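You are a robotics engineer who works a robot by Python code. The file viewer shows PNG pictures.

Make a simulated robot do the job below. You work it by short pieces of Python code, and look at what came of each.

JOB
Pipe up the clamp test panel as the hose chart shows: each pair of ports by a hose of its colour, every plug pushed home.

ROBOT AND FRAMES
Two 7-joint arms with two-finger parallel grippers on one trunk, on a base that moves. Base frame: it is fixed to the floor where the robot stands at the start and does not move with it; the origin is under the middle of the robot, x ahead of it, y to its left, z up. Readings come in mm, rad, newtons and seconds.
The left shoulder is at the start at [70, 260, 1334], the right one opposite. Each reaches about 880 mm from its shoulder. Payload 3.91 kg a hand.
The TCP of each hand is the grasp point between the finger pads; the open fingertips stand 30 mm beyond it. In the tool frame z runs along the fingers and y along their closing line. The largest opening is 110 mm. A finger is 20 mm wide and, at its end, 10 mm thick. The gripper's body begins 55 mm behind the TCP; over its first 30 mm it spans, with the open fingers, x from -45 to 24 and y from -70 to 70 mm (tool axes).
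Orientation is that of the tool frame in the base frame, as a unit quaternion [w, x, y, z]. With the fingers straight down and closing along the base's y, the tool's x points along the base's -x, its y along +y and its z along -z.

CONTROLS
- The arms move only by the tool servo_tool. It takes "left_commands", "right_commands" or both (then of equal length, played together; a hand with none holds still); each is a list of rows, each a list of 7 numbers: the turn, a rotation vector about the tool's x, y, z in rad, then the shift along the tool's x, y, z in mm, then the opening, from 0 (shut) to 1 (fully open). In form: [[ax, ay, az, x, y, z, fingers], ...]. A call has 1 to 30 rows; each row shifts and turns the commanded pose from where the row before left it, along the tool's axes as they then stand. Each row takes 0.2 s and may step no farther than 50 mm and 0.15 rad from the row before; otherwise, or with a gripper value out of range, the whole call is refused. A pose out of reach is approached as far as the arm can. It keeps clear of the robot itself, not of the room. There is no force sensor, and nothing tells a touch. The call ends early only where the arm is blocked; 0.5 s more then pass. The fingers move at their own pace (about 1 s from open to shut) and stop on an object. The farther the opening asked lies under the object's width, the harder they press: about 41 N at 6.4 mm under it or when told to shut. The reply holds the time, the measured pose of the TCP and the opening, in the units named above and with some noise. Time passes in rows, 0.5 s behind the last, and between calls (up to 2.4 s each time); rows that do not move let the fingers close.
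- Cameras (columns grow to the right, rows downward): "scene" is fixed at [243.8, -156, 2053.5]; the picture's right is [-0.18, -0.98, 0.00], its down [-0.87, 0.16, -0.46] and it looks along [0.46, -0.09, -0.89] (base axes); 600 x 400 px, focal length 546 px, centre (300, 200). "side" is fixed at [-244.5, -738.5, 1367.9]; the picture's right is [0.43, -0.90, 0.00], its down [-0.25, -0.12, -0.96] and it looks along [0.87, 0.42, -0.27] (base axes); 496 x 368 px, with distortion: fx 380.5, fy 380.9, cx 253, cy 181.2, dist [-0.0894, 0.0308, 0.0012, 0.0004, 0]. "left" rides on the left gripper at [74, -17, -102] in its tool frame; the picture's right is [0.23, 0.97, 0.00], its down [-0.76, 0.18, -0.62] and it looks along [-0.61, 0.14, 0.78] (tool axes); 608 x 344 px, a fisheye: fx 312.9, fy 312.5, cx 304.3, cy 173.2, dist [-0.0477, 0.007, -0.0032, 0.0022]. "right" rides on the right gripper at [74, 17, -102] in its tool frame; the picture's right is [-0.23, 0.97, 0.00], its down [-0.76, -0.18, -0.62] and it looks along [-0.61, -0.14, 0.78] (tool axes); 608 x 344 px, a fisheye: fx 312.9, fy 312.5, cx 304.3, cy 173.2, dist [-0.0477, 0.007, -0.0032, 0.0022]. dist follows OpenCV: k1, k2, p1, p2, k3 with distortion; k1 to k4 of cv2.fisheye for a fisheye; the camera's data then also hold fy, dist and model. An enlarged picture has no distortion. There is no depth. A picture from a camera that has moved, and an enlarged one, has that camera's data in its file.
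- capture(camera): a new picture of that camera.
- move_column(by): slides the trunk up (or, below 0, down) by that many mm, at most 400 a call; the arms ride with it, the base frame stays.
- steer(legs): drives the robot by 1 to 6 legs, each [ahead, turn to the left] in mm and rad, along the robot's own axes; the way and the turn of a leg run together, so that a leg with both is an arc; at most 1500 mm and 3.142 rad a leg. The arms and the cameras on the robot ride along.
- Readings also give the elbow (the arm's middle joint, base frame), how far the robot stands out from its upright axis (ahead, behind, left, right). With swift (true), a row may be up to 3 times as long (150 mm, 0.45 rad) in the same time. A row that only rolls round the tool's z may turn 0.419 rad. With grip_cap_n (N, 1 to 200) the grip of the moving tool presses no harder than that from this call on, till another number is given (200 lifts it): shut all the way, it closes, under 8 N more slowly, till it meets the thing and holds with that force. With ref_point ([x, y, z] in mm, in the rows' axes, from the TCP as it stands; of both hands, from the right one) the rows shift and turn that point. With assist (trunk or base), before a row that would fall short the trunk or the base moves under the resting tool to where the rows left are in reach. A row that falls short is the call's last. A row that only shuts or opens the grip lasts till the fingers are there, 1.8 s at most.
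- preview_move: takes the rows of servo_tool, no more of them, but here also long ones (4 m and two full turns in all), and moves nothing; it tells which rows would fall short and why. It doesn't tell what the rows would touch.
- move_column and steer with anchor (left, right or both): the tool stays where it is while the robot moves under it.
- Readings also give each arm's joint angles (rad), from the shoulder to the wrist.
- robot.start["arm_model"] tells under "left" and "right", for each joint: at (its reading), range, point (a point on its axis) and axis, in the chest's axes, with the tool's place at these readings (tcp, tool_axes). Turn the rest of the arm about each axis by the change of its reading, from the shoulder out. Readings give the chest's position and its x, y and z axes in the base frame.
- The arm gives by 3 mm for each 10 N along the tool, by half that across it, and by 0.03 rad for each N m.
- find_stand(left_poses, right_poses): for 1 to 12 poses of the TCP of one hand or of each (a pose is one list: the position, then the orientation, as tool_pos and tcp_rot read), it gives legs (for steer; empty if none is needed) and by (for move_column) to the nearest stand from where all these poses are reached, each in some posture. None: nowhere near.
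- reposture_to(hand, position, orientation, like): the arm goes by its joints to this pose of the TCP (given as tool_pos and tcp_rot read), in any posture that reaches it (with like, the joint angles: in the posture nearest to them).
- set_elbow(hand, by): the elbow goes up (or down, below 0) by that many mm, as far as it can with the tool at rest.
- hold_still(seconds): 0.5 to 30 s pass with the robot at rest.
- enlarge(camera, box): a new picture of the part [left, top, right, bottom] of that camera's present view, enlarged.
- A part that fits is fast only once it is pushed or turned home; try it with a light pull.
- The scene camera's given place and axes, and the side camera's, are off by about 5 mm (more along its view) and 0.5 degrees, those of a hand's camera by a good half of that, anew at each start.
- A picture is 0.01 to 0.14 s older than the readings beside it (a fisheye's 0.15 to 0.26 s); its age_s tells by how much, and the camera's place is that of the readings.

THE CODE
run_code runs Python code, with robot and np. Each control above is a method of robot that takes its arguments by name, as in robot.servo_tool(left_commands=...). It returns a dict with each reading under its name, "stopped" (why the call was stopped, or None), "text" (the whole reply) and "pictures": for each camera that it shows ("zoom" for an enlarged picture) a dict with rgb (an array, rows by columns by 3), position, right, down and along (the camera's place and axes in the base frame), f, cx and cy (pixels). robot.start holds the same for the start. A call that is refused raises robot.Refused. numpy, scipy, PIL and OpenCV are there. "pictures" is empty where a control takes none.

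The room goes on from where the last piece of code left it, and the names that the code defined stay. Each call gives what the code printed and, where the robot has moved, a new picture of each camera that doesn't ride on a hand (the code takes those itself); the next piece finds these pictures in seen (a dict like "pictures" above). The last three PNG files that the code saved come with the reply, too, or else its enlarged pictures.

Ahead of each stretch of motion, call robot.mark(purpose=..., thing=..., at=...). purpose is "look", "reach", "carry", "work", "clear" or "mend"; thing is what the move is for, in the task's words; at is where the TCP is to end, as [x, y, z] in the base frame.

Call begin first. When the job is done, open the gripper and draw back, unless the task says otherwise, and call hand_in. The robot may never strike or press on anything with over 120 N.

Request:
begin()

```text
The code runs in /workdir/runs/start0.
time: 0.0
left_tool_pos: [317.0, 4.6, 1398.2]
left_tcp_rot: [0.0, 0.0, 1.0, 0.0]
left_gripper_width: 110.2
left_joint angles: [2.747, 0.087, -1.81, 1.937, -0.855, 1.023, -2.608]
left_elbow: [222.4, 263.8, 1679.9]
right_tool_pos: [415.1, -502.6, 1407.5]
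right_tcp_rot: [0.0, 0.001, 1.0, 0.0]
right_gripper_width: 110.2
right_joint angles: [-0.195, 2.56, 0.188, 1.588, -1.389, 0.958, 1.888]
right_elbow: [163.1, -462.5, 1641.3]
trunk travel left (down, up): [-844.0, 96.0]
robot x, y, heading: [-3.4, -0.6, -0.002]
stands out: [463.0, 284.0, 334.0, 572.0]
chest position: [0.7, 0.5, 1334.2]
chest axes: [[1.0, 0.0, -0.0001], [0.0, 1.0, 0.0002], [0.0001, -0.0002, 1.0]]
at 0 s; pictures: scene, side
```

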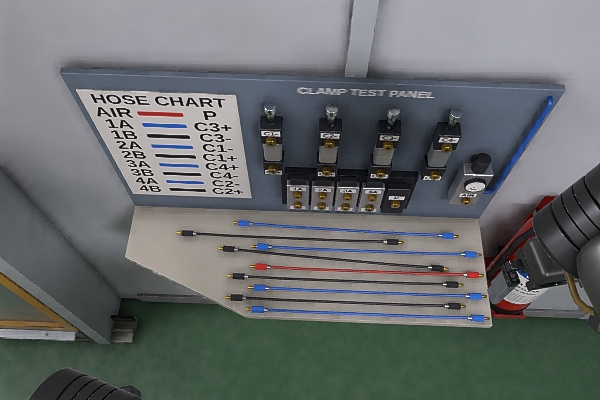

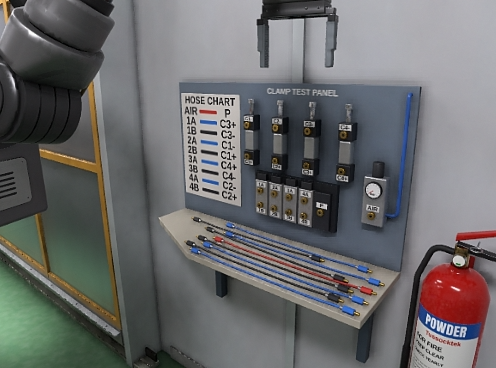

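```python
from PIL import Image
import json
def show(p,name):
    Image.fromarray(p['rgb']).save(name)
print(robot.start.keys())
print(robot.start['arm_model'])
for k,v in robot.start['pictures'].items():
    print(k,{a:b for a,b in v.items() if a!='rgb'})
r=robot.enlarge(camera='scene',box=[60,70,260,210]); z=r['pictures']['zoom']; print(z['rgb'].shape,{a:b for a,b in z.items() if a!='rgb'}); show(z,'a.png')
r=robot.enlarge(camera='scene',box=[245,90,515,230]); z=r['pictures']['zoom']; print(z['rgb'].shape); show(z,'b.png')
r=robot.enlarge(camera='side',box=[240,90,420,240]); z=r['pictures']['zoom']; print(z['rgb'].shape); show(z,'c.png')
```

```text
dict_keys(['stopped', 'text', 'time', 'left_tool_pos', 'left_tcp_rot', 'left_gripper_width', 'left_joint angles', 'left_elbow', 'right_tool_pos', 'right_tcp_rot', 'right_gripper_width', 'right_joint angles', 'right_elbow', 'trunk travel left (down, up)', 'robot x, y, heading', 'stands out', 'chest position', 'chest axes', 'pictures', 'arm_model'])
{'left': {'at': [2.74645, 0.08796, -1.81043, 1.93766, -0.85539, 1.02311, -2.60735], 'range': [[-1.15192, 2.96706], [-0.40143, 2.56563], [-2.56563, 2.56563], [0.03491, 2.51327], [-1.46608, 1.46608], [-2.00713, 2.00713], [-3.00197, 3.00197]], 'point': [[69.8, 188.0, 0.0], [69.8, 260.4, 0.0], [113.4, 270.4, 104.4], [222.7, 263.7, 347.6], [259.3, 38.5, 294.8], [316.2, 4.8, 254.5], [316.2, 4.8, 199.5]], 'axis': [[0.0, -1.0, 0.0002], [-0.923, 0.0001, 0.3848], [-0.3833, -0.088, -0.9194], [0.8886, 0.2363, -0.3931], [-0.4482, 0.2649, -0.8538], [0.5091, 0.8607, -0.0002], [0.0, 0.0002, 1.0]], 'slides': [False, False, False, False, False, False, False], 'tcp': [316.2, 4.8, 64.5], 'tool_axes': [[-1.0, -0.0001, 0.0], [-0.0001, 1.0, -0.0002], [0.0, -0.0002, -1.0]]}, 'right': {'at': [-0.196, 2.56005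, 0.1885, 1.5879, -1.38858, 0.95784, 1.8881], 'range': [[-1.15192, 2.96706], [-0.40143, 2.56563], [-2.56563, 2.56563], [0.03491, 2.51327], [-1.46608, 1.46608], [-2.00713, 2.00713], [-3.00197, 3.00197]], 'point': [[69.8, -187.5, 0.1], [69.8, -259.9, 0.1], [88.3, -322.2, 93.2], [161.9, -462.9, 307.5], [395.0, -441.3, 308.7], [414.8, -501.6, 264.1], [414.8, -501.6, 209.1]], 'axis': [[0.0, -1.0, 0.0002], [-0.9809, 0.0, 0.1946], [0.1626, -0.5492, 0.8197], [-0.0789, 0.8209, 0.5656], [0.1794, -0.5464, 0.8181], [0.9501, 0.312, 0.0], [0.0001, -0.0002, -1.0]], 'slides': [False, False, False, False, False, False, False], 'tcp': [414.8, -501.6, 74.1], 'tool_axes': [[-1.0, 0.0, -0.0001], [0.0, 1.0, -0.0002], [0.0001, -0.0002, -1.0]]}}
scene {'position': array([ 243.8, -156. , 2053.5]), 'right': array([-0.1841, -0.9829,  0.    ]), 'down': array([-0.8704,  0.163 , -0.4645]), 'along': array([ 0.4566, -0.0855, -0.8856]), 'f': 545.8, 'cx': 300.0, 'cy': 200.0, 'age_s': 0.048}
right {'position': array([ 342.8, -483.9, 1509.2]), 'right': array([ 2.285e-01,  9.735e-01, -3.000e-04]), 'down': array([ 0.7619, -0.1786,  0.6225]), 'along': array([ 0.606 , -0.1424, -0.7826]), 'f': 312.9, 'cx': 304.3, 'cy': 173.2, 'fy': 312.5, 'dist': array([-0.0477,  0.007 , -0.0032,  0.0022]), 'model': 'fisheye', 'age_s': 0.175}
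left {'position': array([ 243.7,  -13.4, 1500.8]), 'right': array([-2.276e-01,  9.737e-01, -5.000e-04]), 'down': array([0.7618, 0.1784, 0.6228]), 'along': array([ 0.6065,  0.1414, -0.7824]), 'f': 312.9, 'cx': 304.3, 'cy': 173.2, 'fy': 312.5, 'dist': array([-0.0477,  0.007 , -0.0032,  0.0022]), 'model': 'fisheye', 'age_s': 0.21}
side {'position': array([-244.5, -738.5, 1367.9]), 'right': array([ 0.4345, -0.9007,  0.    ]), 'down': array([-0.2461, -0.1187, -0.962 ]), 'along': array([ 0.8664,  0.418 , -0.2732]), 'f': 380.5, 'cx': 253.0, 'cy': 181.2, 'fy': 380.9, 'dist': array([-0.0894,  0.0308,  0.0012,  0.0004,  0.    ]), 'model': 'radial', 'age_s': 0.034}
(400, 600, 3) {'position': array([ 243.8, -156. , 2053.5]), 'right': array([-0.1841, -0.9829,  0.    ]), 'down': array([-0.8704,  0.163 , -0.4645]), 'along': array([ 0.4566, -0.0855, -0.8856]), 'f': 1559.4, 'cx': 700.0, 'cy': 371.4, 'age_s': 0.048}
(400, 600, 3)
(369, 496, 3)
at 0 s; pictures: a.png, b.png, c.png
```

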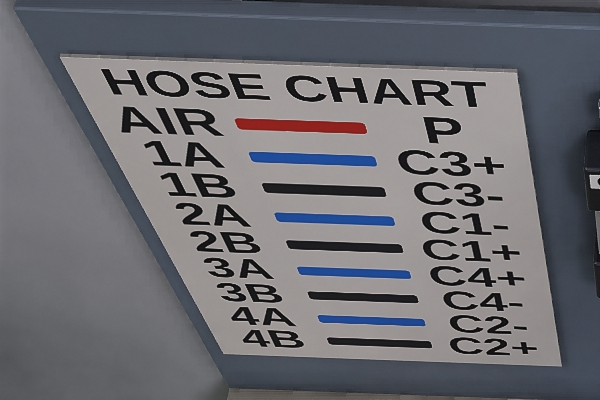

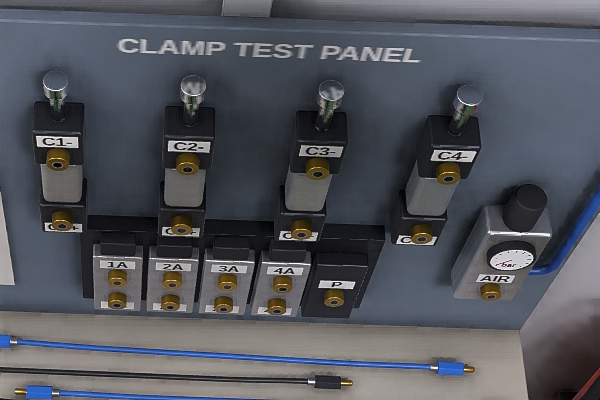

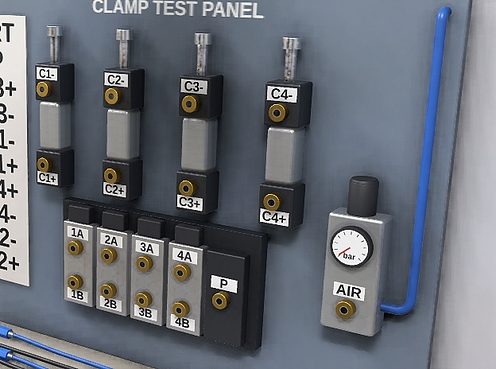

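```python
r=robot.enlarge(camera='scene',box=[160,205,340,325]); z=r['pictures']['zoom']; show(z,'a.png')
r=robot.enlarge(camera='scene',box=[350,210,510,330]); z=r['pictures']['zoom']; show(z,'b.png')
a=robot.start['pictures']['left']['rgb'];b=robot.start['pictures']['right']['rgb']
Image.fromarray(np.vstack([a,b])).save('c.png')
```

```text
at 0 s; pictures: a.png, b.png, c.png
```

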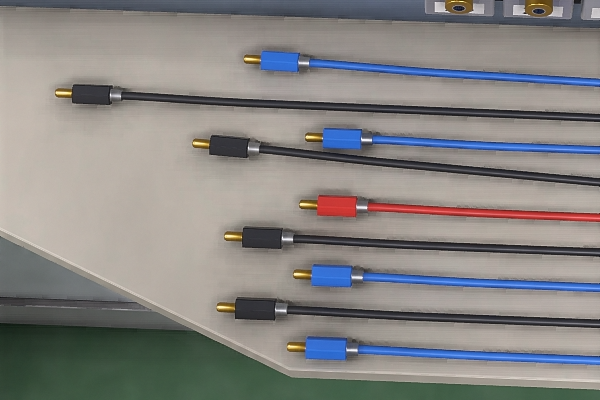

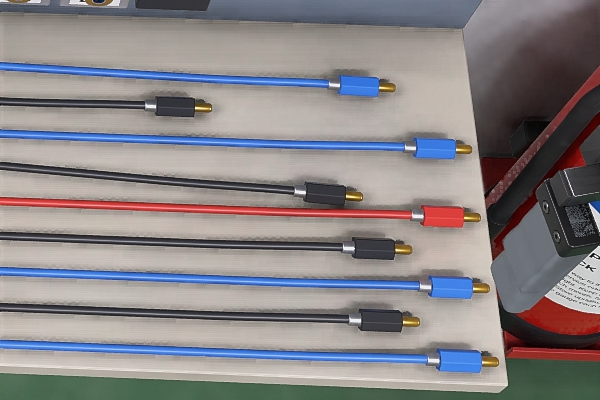

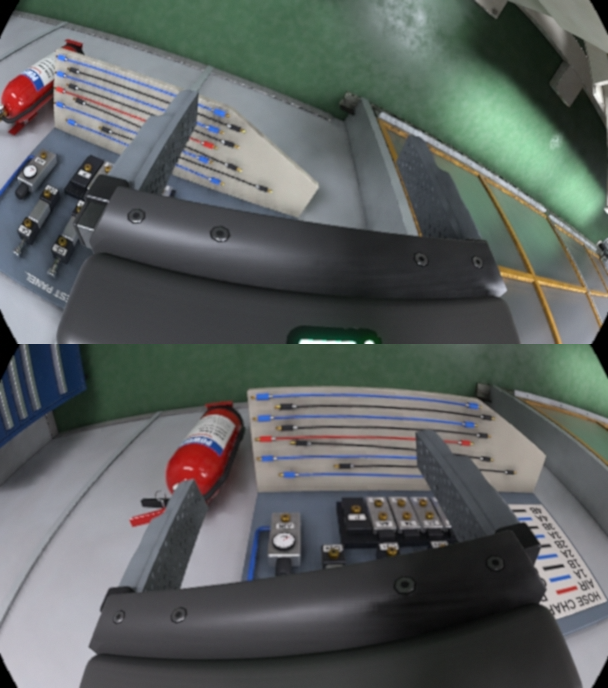

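```python
import cv2
from scipy.spatial.transform import Rotation as Rot
from scipy.optimize import least_squares
np.set_printoptions(precision=3,suppress=True,linewidth=160)
def camR(p): return np.array([p['right'],p['down'],p['along']],float)
def ray(p,u,v):
    fy=p.get('fy',p['f'])
    if p.get('model')=='fisheye':
        K=np.array([[p['f'],0,p['cx']],[0,fy,p['cy']],[0,0,1.]])
        x,y=cv2.fisheye.undistortPoints(np.array([[[u,v]]],float),K,np.array(p['dist'],float))[0,0]
    elif p.get('model')=='radial':
        K=np.array([[p['f'],0,p['cx']],[0,fy,p['cy']],[0,0,1.]])
        x,y=cv2.undistortPoints(np.array([[[u,v]]],float),K,np.array(p['dist'],float))[0,0]
    else:
        x,y=(u-p['cx'])/p['f'],(v-p['cy'])/fy
    d=camR(p).T@np.array([x,y,1.]); return np.array(p['position'],float),d/np.linalg.norm(d)
def proj(p,X):
    X=np.atleast_2d(np.array(X,float)); c=(X-p['position'])@camR(p).T
    fy=p.get('fy',p['f'])
    K=np.array([[p['f'],0,p['cx']],[0,fy,p['cy']],[0,0,1.]])
    if p.get('model')=='fisheye':
        uv=cv2.fisheye.projectPoints(c[:,None,:],np.zeros(3),np.zeros(3),K,np.array(p['dist'],float))[0][:,0]
    elif p.get('model')=='radial':
        uv=cv2.projectPoints(c,np.zeros(3),np.zeros(3),K,np.array(p['dist'],float))[0][:,0]
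    else:
        uv=np.c_[p['f']*c[:,0]/c[:,2]+p['cx'],fy*c[:,1]/c[:,2]+p['cy']]
    return uv
def tri(rays):
    A=np.zeros((3,3));b=np.zeros(3)
    for o,d in rays:
        M=np.eye(3)-np.outer(d,d);A+=M;b+=M@o
    X=np.linalg.solve(A,b)
    return X,[float(np.linalg.norm(np.cross(X-o,d))) for o,d in rays]
def zoom(cam,box):
    return robot.enlarge(camera=cam,box=[int(round(b)) for b in box])['pictures']['zoom']
Z={}
Z['sc1']=zoom('scene',[255,120,355,187]);Z['sc2']=zoom('scene',[365,120,495,207]);Z['sc3']=zoom('scene',[280,165,410,232])
Z['sd1']=zoom('side',[240,105,323,167]);Z['sd2']=zoom('side',[295,115,395,190]);Z['sd3']=zoom('side',[250,170,333,232]);Z['sd4']=zoom('side',[315,170,398,232])
def tile(ims,cols,name,scale=1):
    h=max(i.shape[0] for i in ims);w=max(i.shape[1] for i in ims)
    rows=(len(ims)+cols-1)//cols
    o=np.zeros((rows*h,cols*w,3),np.uint8)
    for k,i in enumerate(ims):
        o[k//cols*h:k//cols*h+i.shape[0],k%cols*w:k%cols*w+i.shape[1]]=i
    if scale!=1:o=cv2.resize(o,None,fx=scale,fy=scale,interpolation=cv2.INTER_CUBIC)
    Image.fromarray(o).save(name)
tile([Z[k]['rgb'] for k in ['sc1','sc2','sc3']],2,'a.png')
tile([Z[k]['rgb'] for k in ['sd1','sd2','sd3','sd4']],2,'b.png')
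```

```text
at 0 s; pictures: a.png, b.png
```

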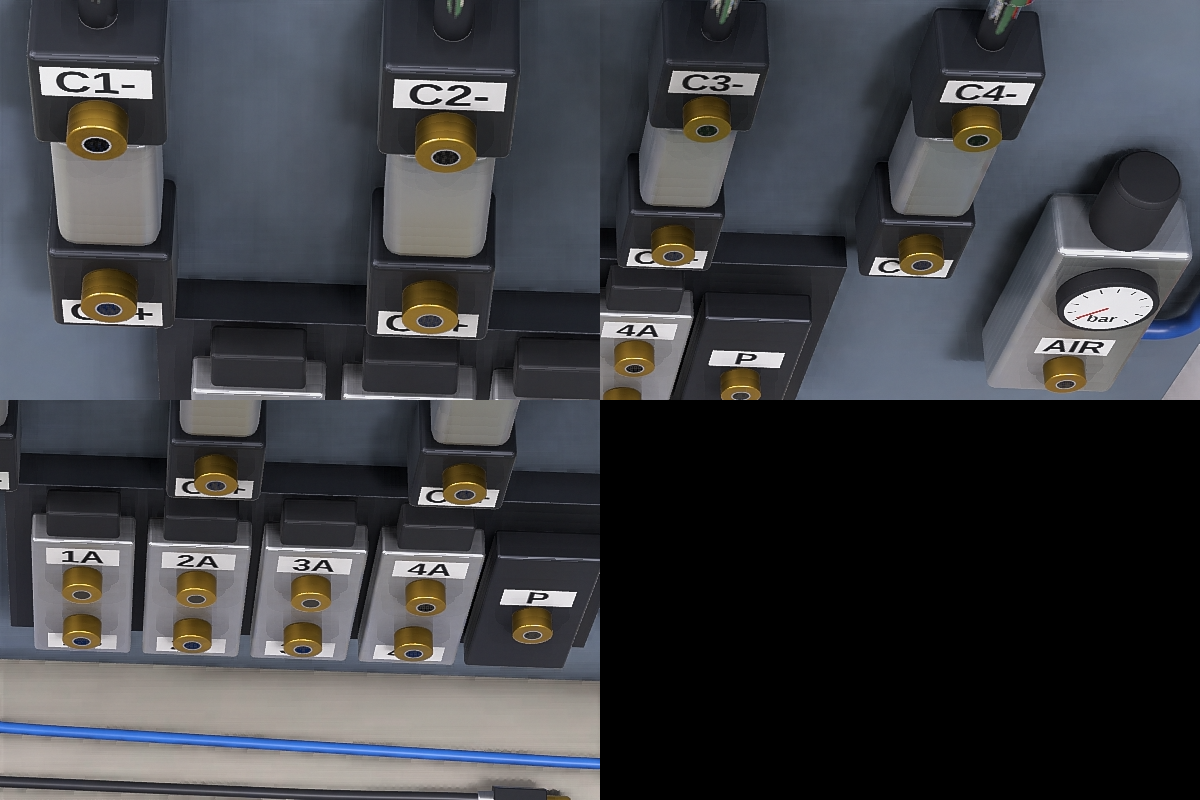

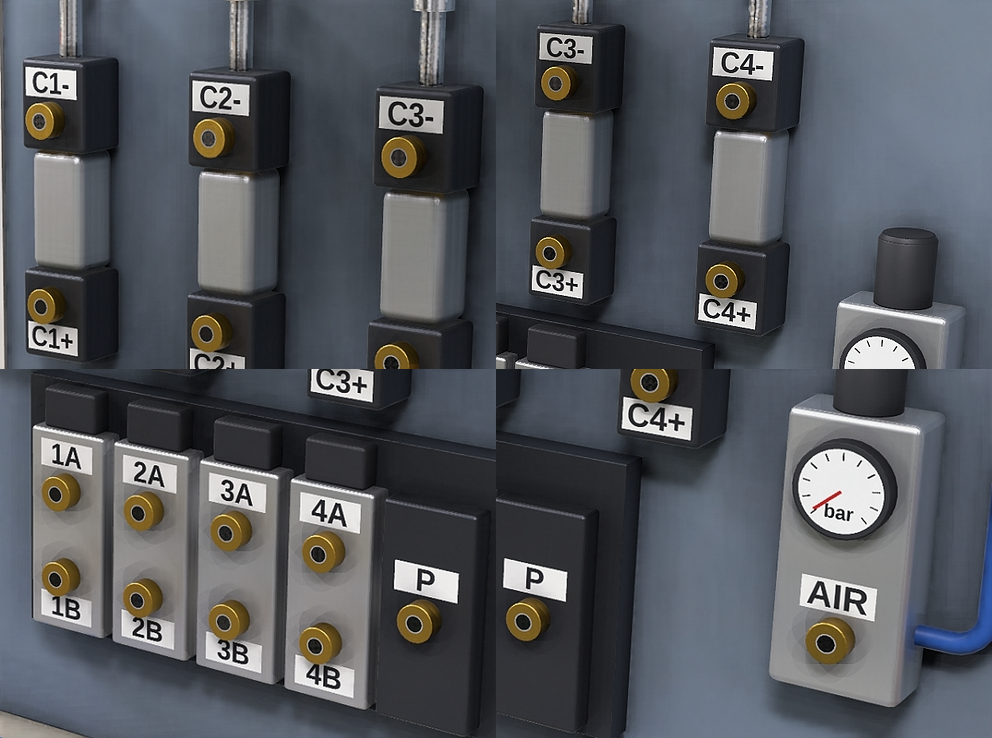

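```python
obs={'C1-':[('sc1',97,145),('sd1',40,121)],'C2-':[('sc1',446,157),('sd1',208,139)],'C1+':[('sc1',108,310),('sd1',40,306)],'C2+':[('sc1',429,321),('sd1',205,333)],
'C3-':[('sc2',106,130),('sd2',59,83)],'C4-':[('sc2',378,141),('sd2',235,101)],'C3+':[('sc2',73,256),('sd2',54,253)],'C4+':[('sc2',322,265),('sd2',226,281)],
'AIR':[('sc2',466,384),('sd4',331,272)],'P':[('sc3',533,235),('sd3',415,254)],
'1A':[('sc3',81,195),('sd3',56,125)],'2A':[('sc3',196,199),('sd3',139,143)],'3A':[('sc3',311,203),('sd3',226,163)],'4A':[('sc3',426,207),('sd3',319,184)],
'1B':[('sc3',81,242),('sd3',56,210)],'2B':[('sc3',191,246),('sd3',138,231)],'3B':[('sc3',302,250),('sd3',225,253)],'4B':[('sc3',413,254),('sd3',316,275)]}
P0={}
for k,o in obs.items():
    X,e=tri([ray(Z[n],u,v) for n,u,v in o]);P0[k]=X;print(k,X,np.round(e,1))
Z['sd5']=zoom('side',[180,205,263,267]);Z['sd6']=zoom('side',[305,260,388,322])
Z['sc5']=zoom('scene',[170,212,290,292]);Z['sc6']=zoom('scene',[210,255,310,322]);Z['sc7']=zoom('scene',[375,225,495,305]);Z['sc8']=zoom('scene',[400,262,500,329])
tile([Z[k]['rgb'] for k in ['sc5','sc6','sc7','sc8']],2,'a.png')
tile([Z[k]['rgb'] for k in ['sd5','sd6']],2,'b.png')
```

```text
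C1- [ 802.204 -208.355 1213.44 ] [2.8 2.8]
C2- [ 778.12  -313.131 1213.279] [2.8 2.8]
C1+ [ 801.996 -207.569 1114.924] [3.1 3.1]
C2+ [ 777.974 -312.541 1115.235] [3.4 3.4]
C3- [ 754.191 -417.778 1213.804] [3.4 3.4]
C4- [ 728.98  -522.715 1214.123] [3.5 3.5]
C3+ [ 754.239 -418.049 1115.066] [4.1 4.1]
C4+ [ 729.9   -523.07  1115.449] [4.5 4.5]
AIR [ 709.252 -611.075 1012.473] [5.5 5.5]
P [ 742.977 -466.586  987.201] [4.8 4.8]
1A [ 791.893 -256.232 1009.685] [4.2 4.2]
2A [ 779.543 -308.987 1010.445] [4.4 4.4]
3A [ 767.322 -361.483 1010.712] [4.3 4.3]
4A [ 755.281 -414.104 1010.946] [4.5 4.5]
1B [ 791.661 -256.219  961.885] [4.5 4.5]
2B [ 779.757 -308.647  961.965] [4.8 4.8]
3B [ 767.628 -361.399  962.282] [5. 5.]
4B [ 755.077 -413.78   963.399] [5.2 5.2]
at 0 s; pictures: a.png, b.png
```

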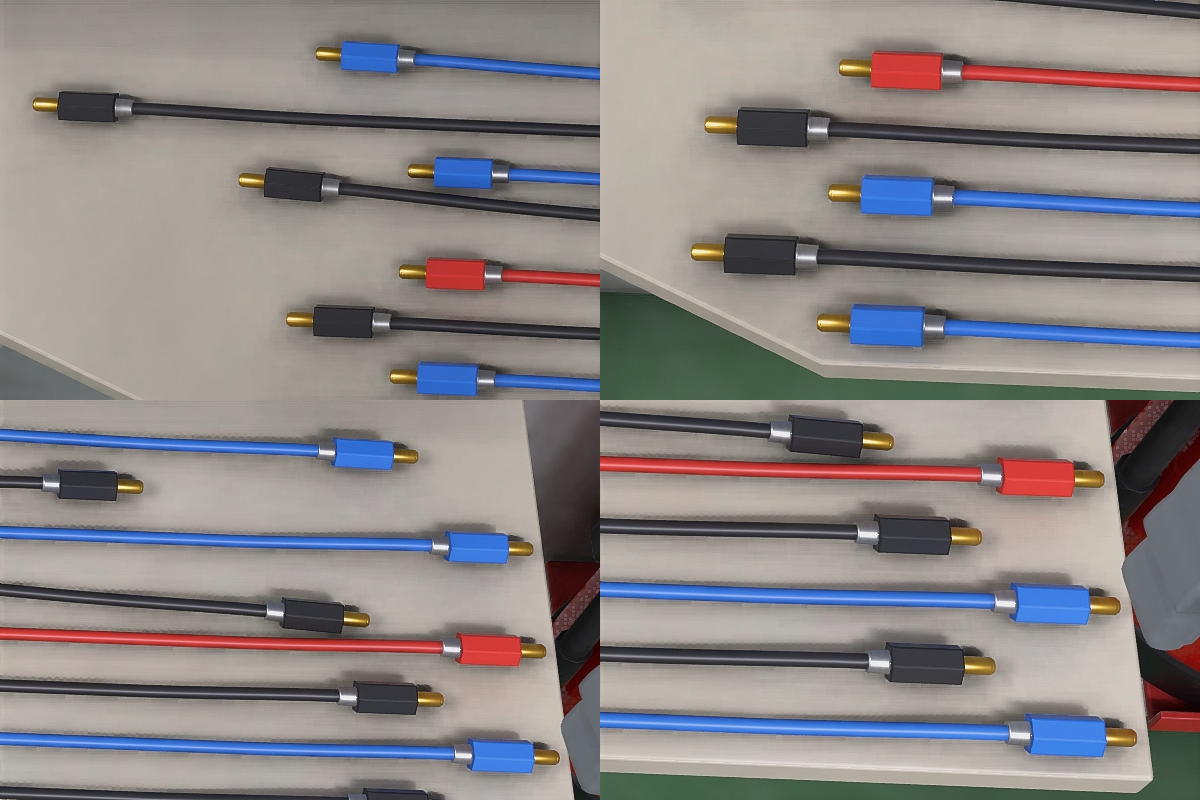

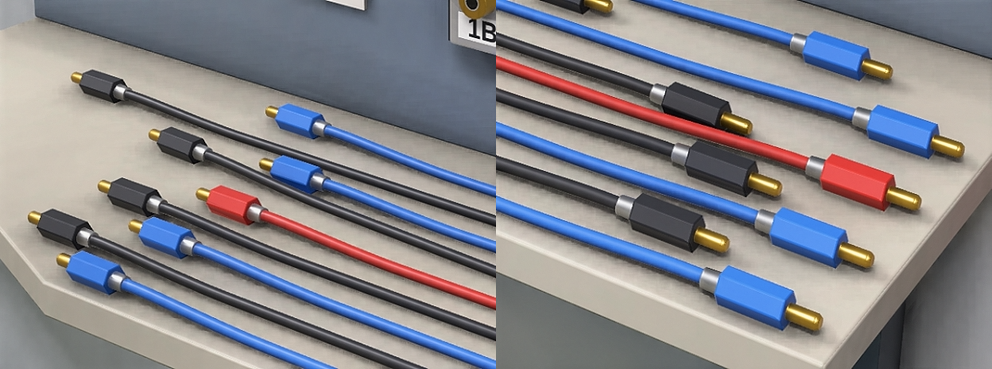

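```python
# tip, ferrule rear end
ob={'1L':[('sc5',316,53,416,60),('sd5',266,111,325,131)],
'2L':[('sc5',33,104,133,108),('sd5',71,76,128,94)],
'3L':[('sc5',408,171,509,175),('sd5',260,162,323,183)],
'4L':[('sc5',239,180,339,187),('sd5',149,133,206,154)],
'5L':[('sc5',399,271,502,275),('sd5',196,192,261,214)],
'6L':[('sc5',287,319,390,323),('sd5',99,185,161,207)],
'7L':[('sc6',229,193,353,198),('sd5',129,225,195,247)],
'8L':[('sc6',92,252,217,257),('sd5',28,216,91,239)],
'9L':[('sc6',217,322,345,327),('sd5',57,259,123,283)],
'1R':[('sc7',418,57,318,51),('sd6',395,73,296,42)],
'3R':[('sc7',533,149,432,146),('sd6',466,151,359,116)],
'4R':[('sc7',370,220,266,210),('sd6',255,129,156,93)],
'5R':[('sc8',504,80,381,75),('sd6',424,204,312,166)],
'6R':[('sc8',381,137,257,132),('sd6',284,190,178,154)],
'7R':[('sc8',520,206,394,201),('sd6',377,260,262,221)],
'8R':[('sc8',395,266,268,261),('sd6',233,246,122,206)],
'9R':[('sc8',537,338,408,332),('sd6',326,324,207,280)]}
for k,o in ob.items():
    T,e=tri([ray(Z[n],a,b) for n,a,b,c,d in o]);F,e2=tri([ray(Z[n],c,d) for n,a,b,c,d in o]);print(k,T,F,np.round(e[0],1),np.round(e2[0],1),np.linalg.norm(T-F))
print(tri([ray(Z['sc8'],553,378),ray(Z['sd6'],326,367)]))
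print(tri([ray(Z['sc6'],223,364),ray(Z['sd5'],45,312)]))
A=np.array([P0[k] for k in P0 if k[0]=='C']);u,s,vt=np.linalg.svd(A-A.mean(0));print(vt,s)
m=robot.start['arm_model']
```

```text
1L [ 831.807 -103.684  857.524] [ 818.791 -150.756  858.179] 3.4 3.3 48.8432103227126
2L [829.69   33.763 857.458] [819.489 -13.841 857.173] 2.9 3.7 48.68519946319195
3L [ 762.362 -139.102  858.448] [ 751.049 -185.699  859.247] 4.0 3.8 47.9572564606616
4L [772.535 -59.408 857.811] [ 760.185 -105.511  858.024] 3.5 3.5 47.72841448186853
5L [ 713.377 -127.5    857.906] [ 702.378 -174.491  858.767] 3.7 3.9 48.268913736157344
6L [700.025 -73.262 856.943] [ 689.322 -119.98   857.395] 3.7 4.0 47.92998759431072
7L [ 663.788 -116.453  856.967] [ 652.927 -163.284  858.498] 3.8 4.4 48.09760669727141
8L [650.11  -61.835 856.995] [ 639.555 -108.613  857.608] 3.6 4.1 47.95753410922715
9L [ 614.819 -104.831  856.348] [ 603.717 -152.04   857.972] 3.8 4.0 48.52329391572123
1R [ 695.471 -630.403  861.529] [ 707.36  -584.006  860.735] 5.9 5.2 47.90285291841836
3R [ 640.263 -668.459  861.599] [ 650.585 -622.216  861.253] 5.8 5.6 47.382256414903864
4R [ 621.169 -582.697  860.307] [ 634.694 -536.096  859.64 ] 5.8 5.0 48.52816230424393
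5R [ 591.042 -657.794  861.037] [ 601.671 -611.179  860.585] 6.2 5.5 47.813888181546226
6R [ 578.115 -603.742  860.211] [ 588.836 -557.252  859.217] 6.0 5.3 47.72006678736401
7R [ 542.108 -646.815  861.095] [ 553.006 -600.353  859.402] 6.3 5.6 47.753039441748314
8R [ 529.1   -593.162  859.716] [ 539.551 -546.038  859.106] 6.4 5.4 48.27236613551843
9R [ 492.929 -636.136  860.191] [ 504.02  -589.394  858.775] 6.4 5.7 48.06161098326999
(array([ 478.988, -639.693,  851.927]), [6.020243651939122, 6.0202436519392])
(array([ 605.686, -103.148,  830.483]), [3.147191930570881, 3.1471919305708176])
[[-0.224 -0.974  0.003]
 [-0.     0.003  1.   ]
 [-0.974  0.224 -0.001]] [340.692 139.29    0.971]
at 0 s; pictures: none, as the robot has not moved
```

```python
Z['g1']=zoom('side',[235,0,360,85]);Z['g2']=zoom('scene',[480,170,600,330]);Z['g3']=zoom('side',[0,0,200,240])
Z['g4']=zoom('right',[60,110,260,290]);Z['g5']=zoom('right',[380,60,580,240]);Z['g6']=zoom('left',[60,70,260,260]);Z['g7']=zoom('right',[235,30,460,180])
tile([Z[k]['rgb'] for k in ['g1','g2','g3']],2,'a.png')
tile([Z[k]['rgb'] for k in ['g4','g5','g6','g7']],2,'b.png')
Z['p1']=zoom('scene',[440,285,500,325]);Z['p2']=zoom('side',[140,190,420,340]);Z['p3']=zoom('scene',[420,140,520,250]);Z['p4']=zoom('scene',[115,180,300,290])
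tile([Z[k]['rgb'] for k in ['p1','p2','p3','p4']],2,'c.png')
```

```text
at 0 s; pictures: a.png, b.png, c.png
```

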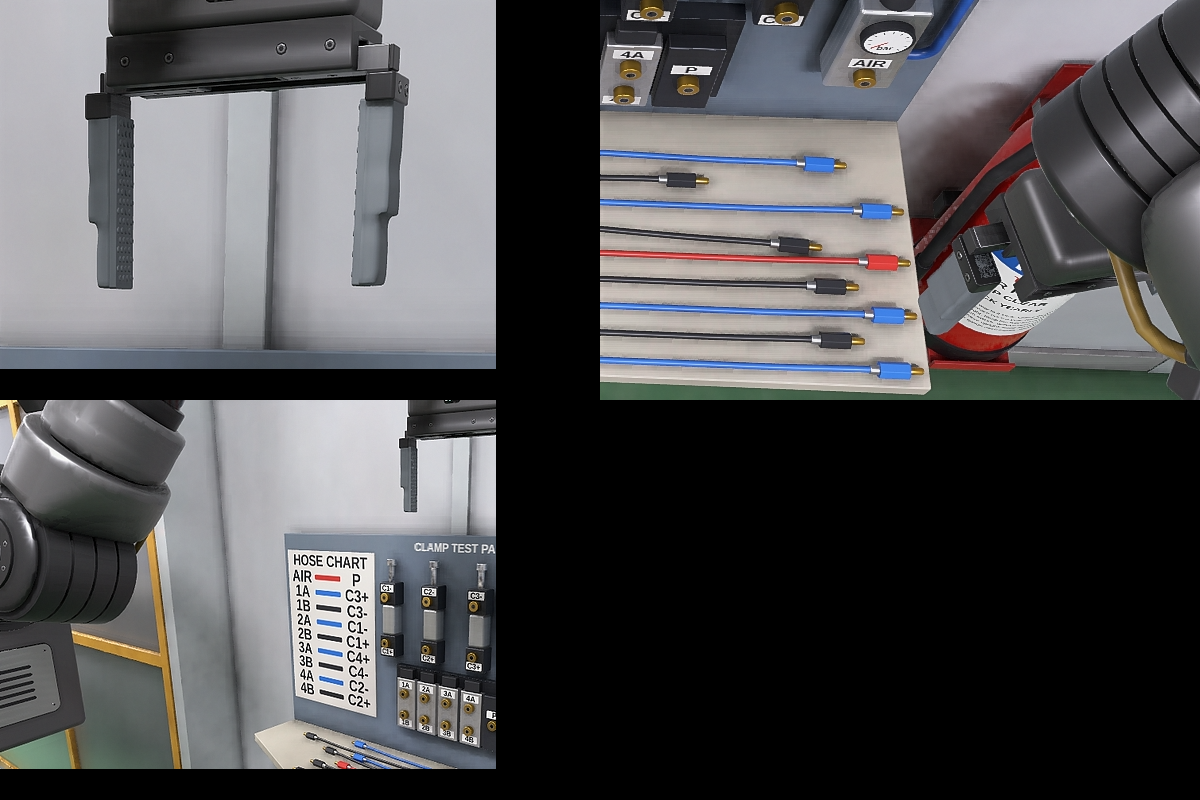

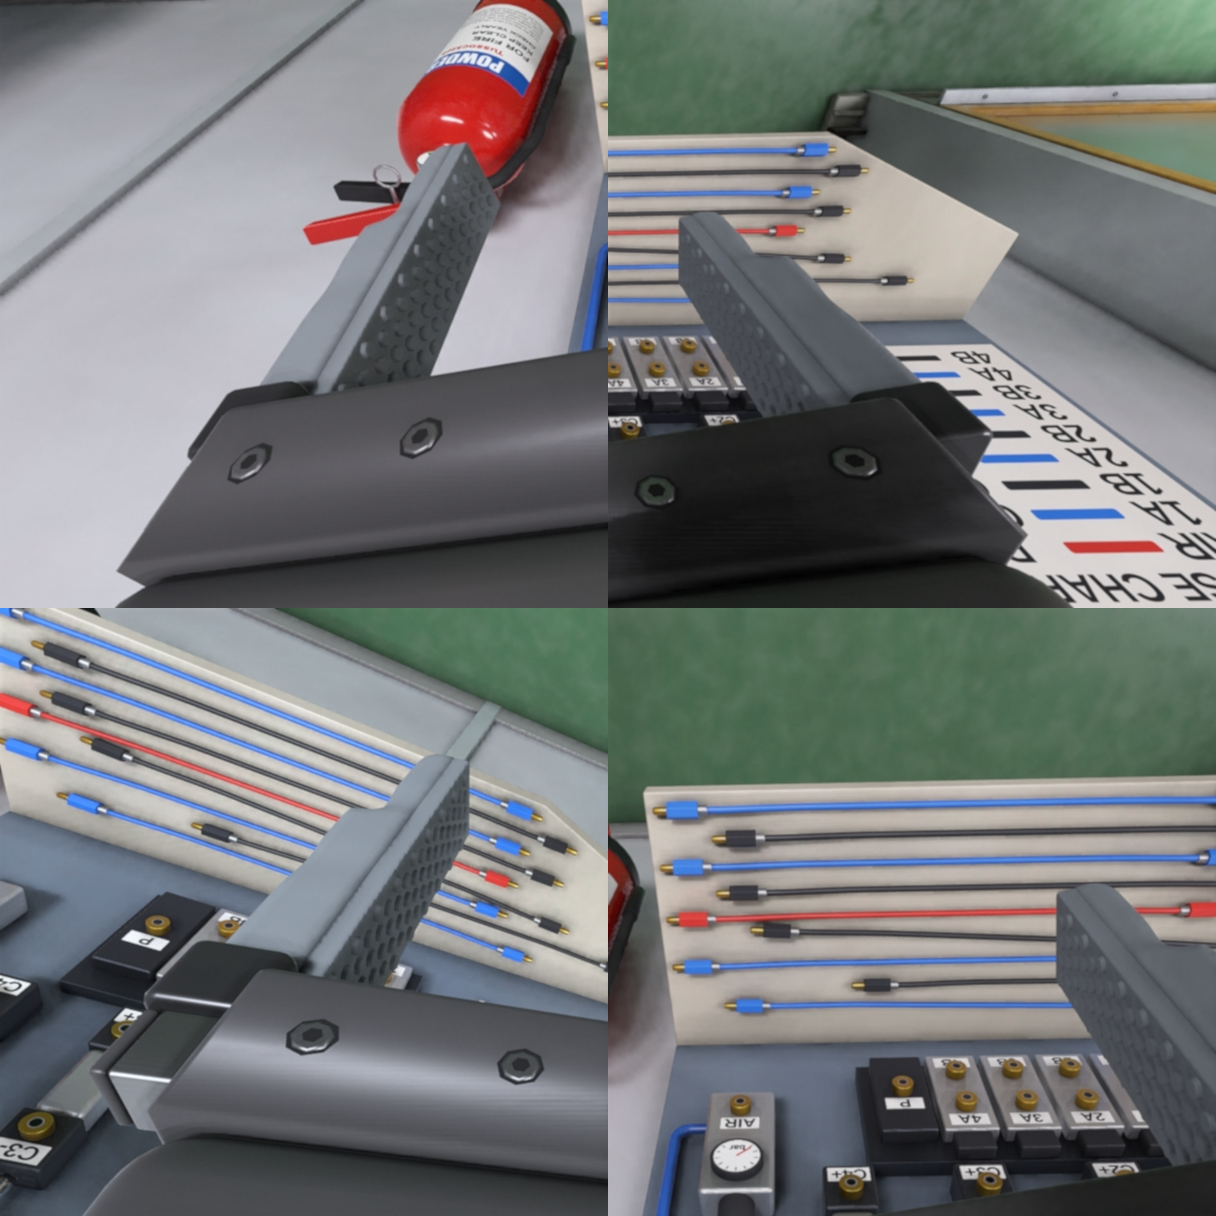

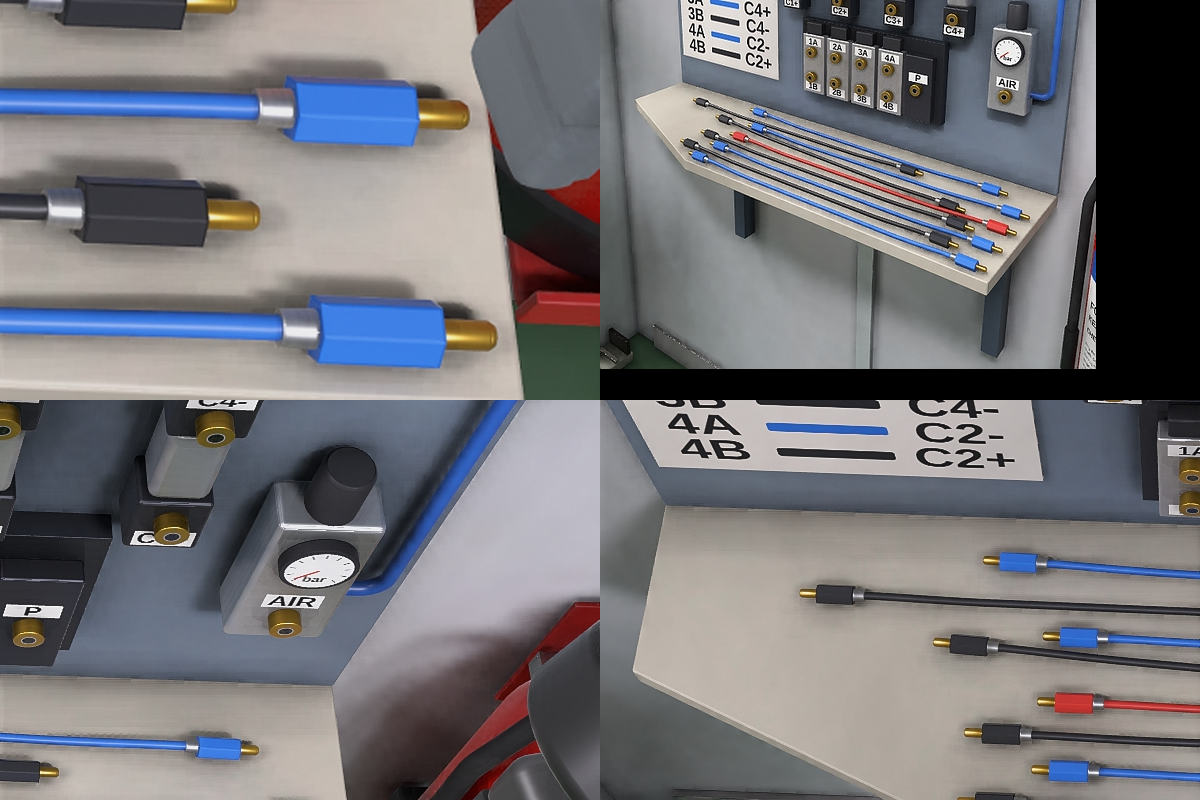

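```python
psi=np.radians(-12.95)
def Rz(a): return Rot.from_rotvec([0,0,a]).as_matrix()
def Ry(a): return Rot.from_rotvec([0,a,0]).as_matrix()
def Rx(a): return Rot.from_rotvec([a,0,0]).as_matrix()
RP=Rz(psi)
toP=lambda X:np.array(X,float)@RP
toB=lambda X:np.array(X,float)@RP.T
for k in P0: print(k,toP(P0[k]))
SZ={'scene':(600,400),'side':(496,368),'left':(608,344),'right':(608,344)}
def zoom_at(cam,base,X,half):
    u,v=proj(base,X)[0];W,H=SZ[cam]
    hw,hh=half,half*(H/W if cam in('scene','side') else 1)
    if not(0<u<W and 0<v<H): return None
    l=min(max(u-hw,0),W-2*hw);t=min(max(v-hh,0),H-2*hh)
    return zoom(cam,[l,t,l+2*hw,t+2*hh])
def rectify(p,C,e1,e2,half=20,res=0.2):
    n=int(round(2*half/res))+1;g=np.linspace(-half,half,n)
    a,b=np.meshgrid(g,g)
    X=C+a.reshape(-1,1)*e1+b.reshape(-1,1)*e2
    uv=proj(p,X).reshape(n,n,2).astype(np.float32)
    return cv2.remap(p['rgb'],uv[...,0]-PIXOFF,uv[...,1]-PIXOFF,cv2.INTER_LINEAR)
PIXOFF=0.5
eR=toB([0,-1,0]);eD=np.array([0,0,-1.])
base=robot.start['pictures']
ZZ={};ims=[]
for cam,half in [('scene',50),('side',42),('right',45),('left',45)]:
    for k in P0:
        z=zoom_at(cam,base[cam],P0[k],half)
        ZZ[cam,k]=z
        ims.append(rectify(z,P0[k],eR,eD,26,0.4) if z else np.zeros((131,131,3),np.uint8))
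tile(ims,9,'a.png')
print({a:b for a,b in ZZ['right','P'].items() if a!='rgb'},ZZ['right','P']['rgb'].shape)
```

```text
C1- [ 828.493  -23.281 1213.44 ]
C2- [ 828.502 -130.789 1213.279]
C1+ [ 828.115  -22.562 1114.924]
C2+ [ 828.228 -130.248 1115.235]
C3- [ 828.634 -238.137 1213.804]
C4- [ 827.58  -346.055 1214.123]
C3+ [ 828.74  -238.391 1115.066]
C4+ [ 828.556 -346.195 1115.449]
AIR [ 828.155 -436.589 1012.473]
P [ 828.643 -288.217  987.201]
1A [ 829.174  -72.252 1009.685]
2A [ 828.96  -126.432 1010.445]
3A [ 828.814 -180.332 1010.712]
4A [ 828.872 -234.313 1010.946]
1B [828.945 -72.29  961.885]
2B [ 829.093 -126.052  961.965]
3B [ 829.093 -180.181  962.282]
4B [ 828.601 -234.043  963.399]
{'position': array([ 342.8, -483.9, 1509.2]), 'right': array([ 0.229,  0.974, -0.   ]), 'down': array([ 0.762, -0.179,  0.623]), 'along': array([ 0.606, -0.142, -0.783]), 'f': 2001.3, 'cx': -43.1, 'cy': 380.3, 'age_s': 0.175} (608, 608, 3)
at 0 s; pictures: a.png
```

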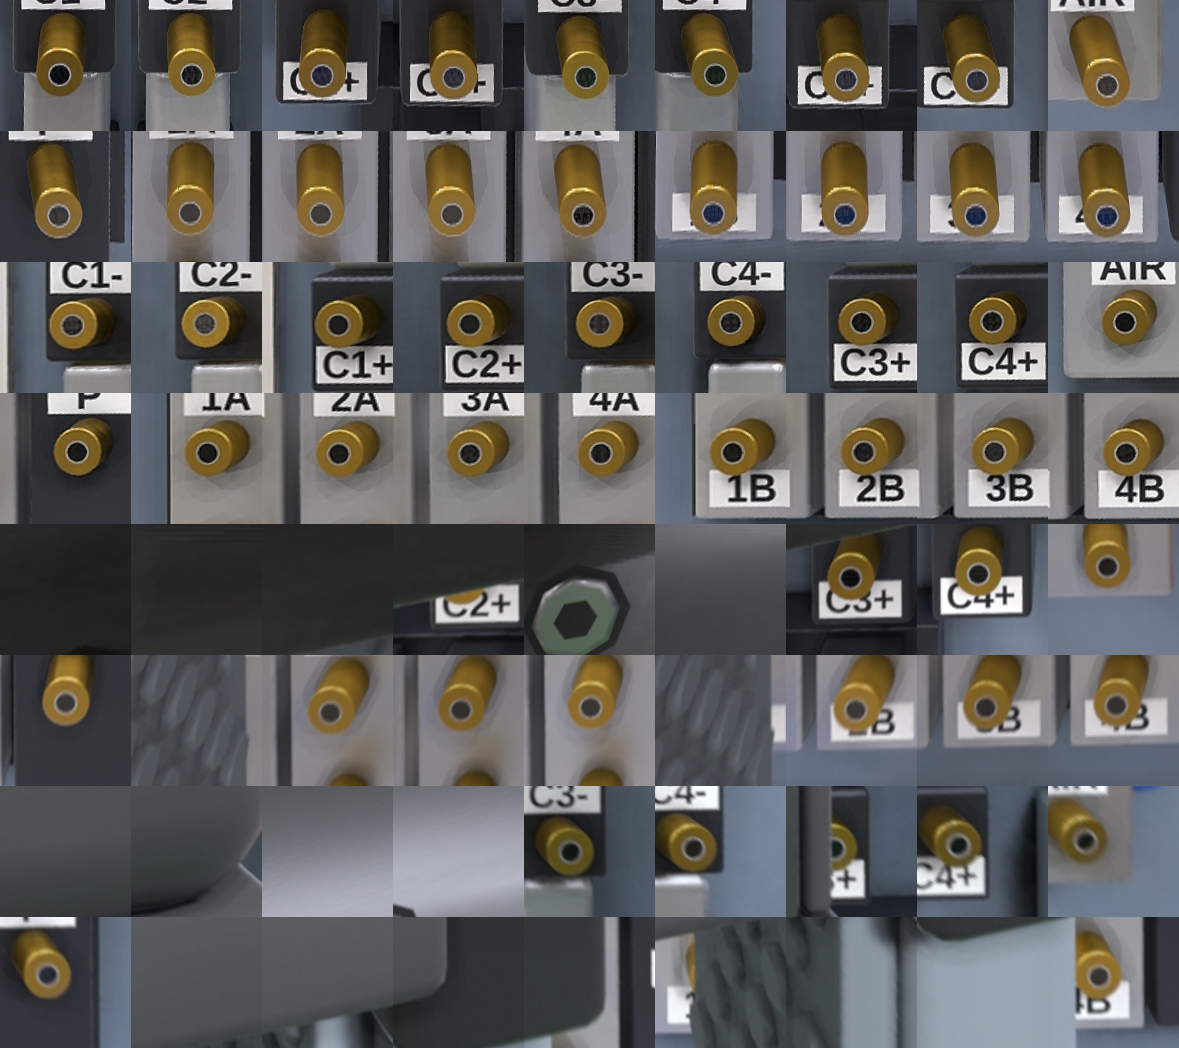

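```python
def yellow(im):
    f=im.astype(np.float32)+8
    return np.clip(((f[...,0]+f[...,1])/2-f[...,2])/((f[...,0]+f[...,1])/2),0,0.6)/0.6
def find_port(p,C,half=22,res=0.2,search=12):
    im=rectify(p,C,eR,eD,half,res);y=yellow(im)
    m=int(round(8.4/res));g=np.arange(-m,m+1)*res;rr=np.hypot(*np.meshgrid(g,g))
    inn=np.clip((4.7-rr)/0.4+0.5,0,1);out=(1-inn)*np.clip((8.2-rr)/0.4+0.5,0,1)
    T=(out/out.sum()-inn/inn.sum()).astype(np.float32)
    sc=cv2.filter2D(y,-1,T,borderType=cv2.BORDER_CONSTANT)
    n=sc.shape[0];gg=np.linspace(-half,half,n);sc=np.where(np.hypot(*np.meshgrid(gg,gg))<search,sc,-1)
    i,j=np.unravel_index(sc.argmax(),sc.shape)
    w=np.clip(sc[i-6:i+7,j-6:j+7]-(sc[i,j]-0.05),0,None)
    a=(w.sum(0)*gg[j-6:j+7]).sum()/w.sum();b=(w.sum(1)*gg[i-6:i+7]).sum()/w.sum()
    return C+a*eR+b*eD,float(sc[i,j]),im
OBS=[]
for (cam,k),z in ZZ.items():
    if z is None: continue
    X,s,im=find_port(z,P0[k])
    if s>0.6 and not(cam=='left' and k=='C3+'): OBS.append((cam,k,X))
    if s>0.3: print(cam,k,toP(X-P0[k])[1:],round(s,2),end=' | ')
names=list(P0);cams=['scene','side','right','left']
sig={'scene':(5,.5),'side':(5,.5),'right':(2.8,.28),'left':(2.8,.28)}
def resid(x):
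    Pp=x[:54].reshape(18,3);c=x[54:78].reshape(4,6);yaw,x0=x[78:80];r=[]
    for cam,k,X in OBS:
        i=cams.index(cam);o=base[cam]['position'];d=X-o;d=Rot.from_rotvec(c[i,3:]).apply(d/np.linalg.norm(d))
        r+=list(np.cross(Pp[names.index(k)]-o-c[i,:3],d)/0.15)
    for i,cam in enumerate(cams):
        r+=list(c[i,:3]/(sig[cam][0]/1.4))+list(c[i,3:]/np.radians(sig[cam][1]/1.4))
    Q=Pp@Rz(yaw);r+=list((Q[:,0]-x0)/0.05)
    q=dict(zip(names,Q))
    for grp in (['1A','2A','3A','4A'],['1B','2B','3B','4B'],['C1+','C2+','C3+','C4+'],['C1-','C2-','C3-','C4-']):
        zz=np.array([q[g][2] for g in grp]);r+=list((zz-zz.mean())/0.05)
    for i in '1234': r+=[(q[i+'A'][1]-q[i+'B'][1])/0.05,(q['C'+i+'+'][1]-q['C'+i+'-'][1])/0.05]
    return np.array(r)
x0=np.r_[np.array([P0[k] for k in names]).ravel(),np.zeros(24),psi,828.5]
S=least_squares(resid,x0,x_scale='jac');x=S.x
print();print('rms',np.sqrt(np.mean(S.fun**2)),'yaw',np.degrees(x[78]),x[79]);print(x[54:78].reshape(4,6)*[1,1,1,57.3,57.3,57.3])
C=np.linalg.inv(S.jac.T@S.jac);print(np.sqrt(np.diag(C))[[30,31,32,78,79]])
for k,X in zip(names,x[:54].reshape(18,3)): print(k,X@Rz(x[78]))
```

```text
scene C1- [ 2.285 -3.651] 0.92 | scene C2- [ 1.898 -3.773] 0.89 | scene C1+ [ 2.153 -4.01 ] 0.86 | scene C2+ [ 1.93  -4.754] 0.86 | scene C3- [ 1.432 -4.749] 0.81 | scene C4- [ 2.066 -3.762] 0.84 | scene C3+ [ 2.139 -5.643] 0.86 | scene C4+ [ 2.211 -5.967] 0.85 | scene AIR [ 2.518 -7.88 ] 0.77 | scene P [ 2.678 -7.487] 0.74 | scene 1A [ 2.564 -6.466] 0.74 | scene 2A [ 2.69  -6.929] 0.74 | scene 3A [ 2.586 -7.056] 0.75 | scene 4A [ 2.56  -7.463] 0.79 | scene 1B [ 2.888 -6.665] 0.74 | scene 2B [ 2.577 -7.142] 0.74 | scene 3B [ 2.635 -7.576] 0.72 | scene 4B [ 2.563 -7.792] 0.7 | side C1- [-2.826  0.748] 0.78 | side C2- [-3.404  1.408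] 0.78 | side C1+ [-4.378  1.003] 0.75 | side C2+ [-4.618  1.304] 0.77 | side C3- [-3.934  1.392] 0.77 | side C4- [-4.114  1.823] 0.86 | side C3+ [-4.107  1.973] 0.86 | side C4+ [-3.885  2.321] 0.87 | side AIR [-4.543  2.044] 0.9 | side P [-4.658  2.523] 0.84 | side 1A [-4.483  2.121] 0.77 | side 2A [-4.601  1.794] 0.77 | side 3A [-4.645  1.801] 0.86 | side 4A [-4.54   1.985] 0.84 | side 1B [-4.942  2.31 ] 0.74 | side 2B [-4.93  2.51] 0.82 | side 3B [-4.807  2.534] 0.82 | side 4B [-5.046  2.116] 0.83 | right C3+ [0.341 4.617] 0.87 | right C4+ [1.621 6.2  ] 0.87 | right AIR [2.354 9.164] 0.8 | right P [-0.127  7.144] 0.77 | right 2A [-1.219  3.276] 0.73 | right 3A [-1.07   4.309] 0.74 | right 4A [-0.502  5.343] 0.76 | right 2B [-1.875  4.39 ] 0.69 | right 3B [-1.41   5.321] 0.71 | right 4B [-1.218  6.268] 0.72 | left C3- [ 7.616 -0.251] 0.79 | left C4- [10.842  1.206] 0.74 | left C3+ [6.898 1.198] 0.43 | left C4+ [9.761 2.566] 0.75 | left AIR [11.034  4.097] 0.65 | left P [7.172 3.097] 0.78 | left 4B [5.896 2.555] 0.7 | 
rms 0.34384138844649365 yaw -12.389621888268461 833.7626176363381
[[ 2.522  2.681 -0.376 -0.412 -0.165  0.414]
 [ 2.102  0.995 -3.598  0.207  0.053  0.07 ]
 [ 0.803 -0.966 -1.668  0.351 -0.004 -0.17 ]
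 [-2.253 -0.186  2.914  0.327 -0.137 -0.108]]
[2.438 1.725 2.523 0.002 2.43 ]
C1- [ 833.76   -27.242 1210.701]
C2- [ 833.761 -135.244 1210.7  ]
C1+ [ 833.761  -27.247 1111.847]
C2+ [ 833.76  -135.248 1111.849]
C3- [ 833.764 -243.257 1210.694]
C4- [ 833.763 -351.242 1210.7  ]
C3+ [ 833.771 -243.257 1111.86 ]
C4+ [ 833.766 -351.242 1111.863]
AIR [ 833.759 -442.301 1006.983]
P [ 833.755 -293.317  983.086]
1A [ 833.765  -77.356 1006.967]
2A [ 833.766 -131.354 1006.96 ]
3A [ 833.756 -185.337 1006.947]
4A [ 833.766 -239.282 1006.959]
1B [833.767 -77.361 959.022]
2B [ 833.76  -131.351  959.02 ]
3B [ 833.759 -185.338  959.015]
4B [ 833.769 -239.277  959.031]
at 0 s; pictures: none, as the robot has not moved
```

```python
psi=x[78];RP=Rz(psi);eR=toB([0,-1,0])
PORT={k:X@RP for k,X in zip(names,x[:54].reshape(18,3))}
CORR={cam:x[54:78].reshape(4,6)[i].copy() for i,cam in enumerate(cams)}
def fix(p,cam):
    q=dict(p);c=CORR[cam];R=Rot.from_rotvec(c[3:]);q['position']=np.array(p['position'])+c[:3]
    for k in('right','down','along'): q[k]=R.apply(p[k])
    return q
def zc(n): return fix(Z[n],'scene' if n.startswith('sc') else 'side')
PL={}
for k,o in ob.items():
    T,e=tri([ray(zc(n),a,b) for n,a,b,c,d in o]);F,e2=tri([ray(zc(n),c,d) for n,a,b,c,d in o]);PL[k]=(toP(T),toP(F));print(k,toP(T),toP(F),np.round(e[0],1),np.round(e2[0],1))
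def hit(p,u,v,axis,val):
    o,d=ray(p,u,v);o=toP(o);d=toP(d);return o+d*(val-o[axis])/d[axis]
X,e=tri([ray(zc('sc8'),553,378),ray(zc('sd6'),326,367)]);print('corner',toP(X),e)
for n,u,v in [('p3',332,286),('p4',65,107),('p4',35,272)]: print(n,hit(fix(Z[n],'scene'),u,v,2,848))
for u,v in [(458,194),(82,82),(37,99),(387,294)]: print(hit(fix(Z['p2'],'side'),u,v,2,848))
print('2R',hit(zc('sc7'),143,87,2,856),hit(zc('sc7'),42,83,2,856))
# top view of the shelf
top=fix(zoom('scene',[160,150,510,383]),'scene')
im=rectify(top,toB([750,-190,856]),eR,toB([-1,0,0]),360,0.5)[400:1100]
Image.fromarray(im).save('a.png')
im=rectify(fix(Z['p1'],'scene'),toB(PL['9R'][0]+[0,24,0]),eR,toB([-1,0,0]),35,0.1)
Image.fromarray(im).save('b.png')
```

```text
1L [838.361  79.6   855.78 ] [836.228  30.945 856.195] 0.6 0.9
2L [805.255 212.535 856.588] [805.997 164.1   856.022] 0.7 0.0
3L [778.212  29.74  856.731] [777.621 -18.088 857.293] 0.3 0.6
4L [770.225 109.42  856.554] [768.498  61.896 856.531] 0.5 0.6
5L [727.538  30.119 856.454] [727.326 -18.002 857.068] 0.6 0.6
6L [702.262  79.827 855.871] [702.262  32.076 856.075] 0.4 0.3
7L [676.437  29.819 855.773] [676.305 -18.094 857.047] 0.5 0.1
8L [650.798  79.805 856.187] [650.935  32.047 856.547] 0.6 0.3
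9L [625.849  30.206 855.421] [625.537 -18.115 856.8  ] 0.6 0.5
1R [ 824.232 -464.629  856.708] [ 825.261 -416.527  856.261] 0.1 0.6
3R [ 778.581 -514.106  856.651] [ 778.107 -466.471  856.668] 0.4 0.4
4R [ 740.072 -434.221  856.144] [ 742.713 -385.627  855.815] 0.1 0.8
5R [ 727.638 -514.458  856.336] [ 727.387 -466.411  856.274] 0.0 0.6
6R [ 702.498 -464.308  856.034] [ 702.407 -416.431  855.403] 0.1 0.6
7R [ 676.922 -514.441  856.667] [ 676.99  -466.513  855.368] 0.1 0.5
8R [ 651.834 -464.732  855.811] [ 651.353 -416.318  855.583] 0.2 0.6
9R [ 626.053 -514.781  856.052] [ 626.271 -466.561  855.039] 0.1 0.6
corner [ 613.116 -521.344  847.822] [0.42266716626963335, 0.42266716626948964]
p3 [ 878.33 -521.81  848.  ]
p4 [877.05  327.446 848.   ]
p4 [741.875 324.982 848.   ]
[ 888.872 -520.465  848.   ]
[879.905 330.689 848.   ]
[746.871 326.25  848.   ]
[ 592.814 -529.642  848.   ]
2R [ 803.458 -331.916  856.   ] [ 803.554 -283.749  856.   ]
at 0 s; pictures: a.png, b.png
```

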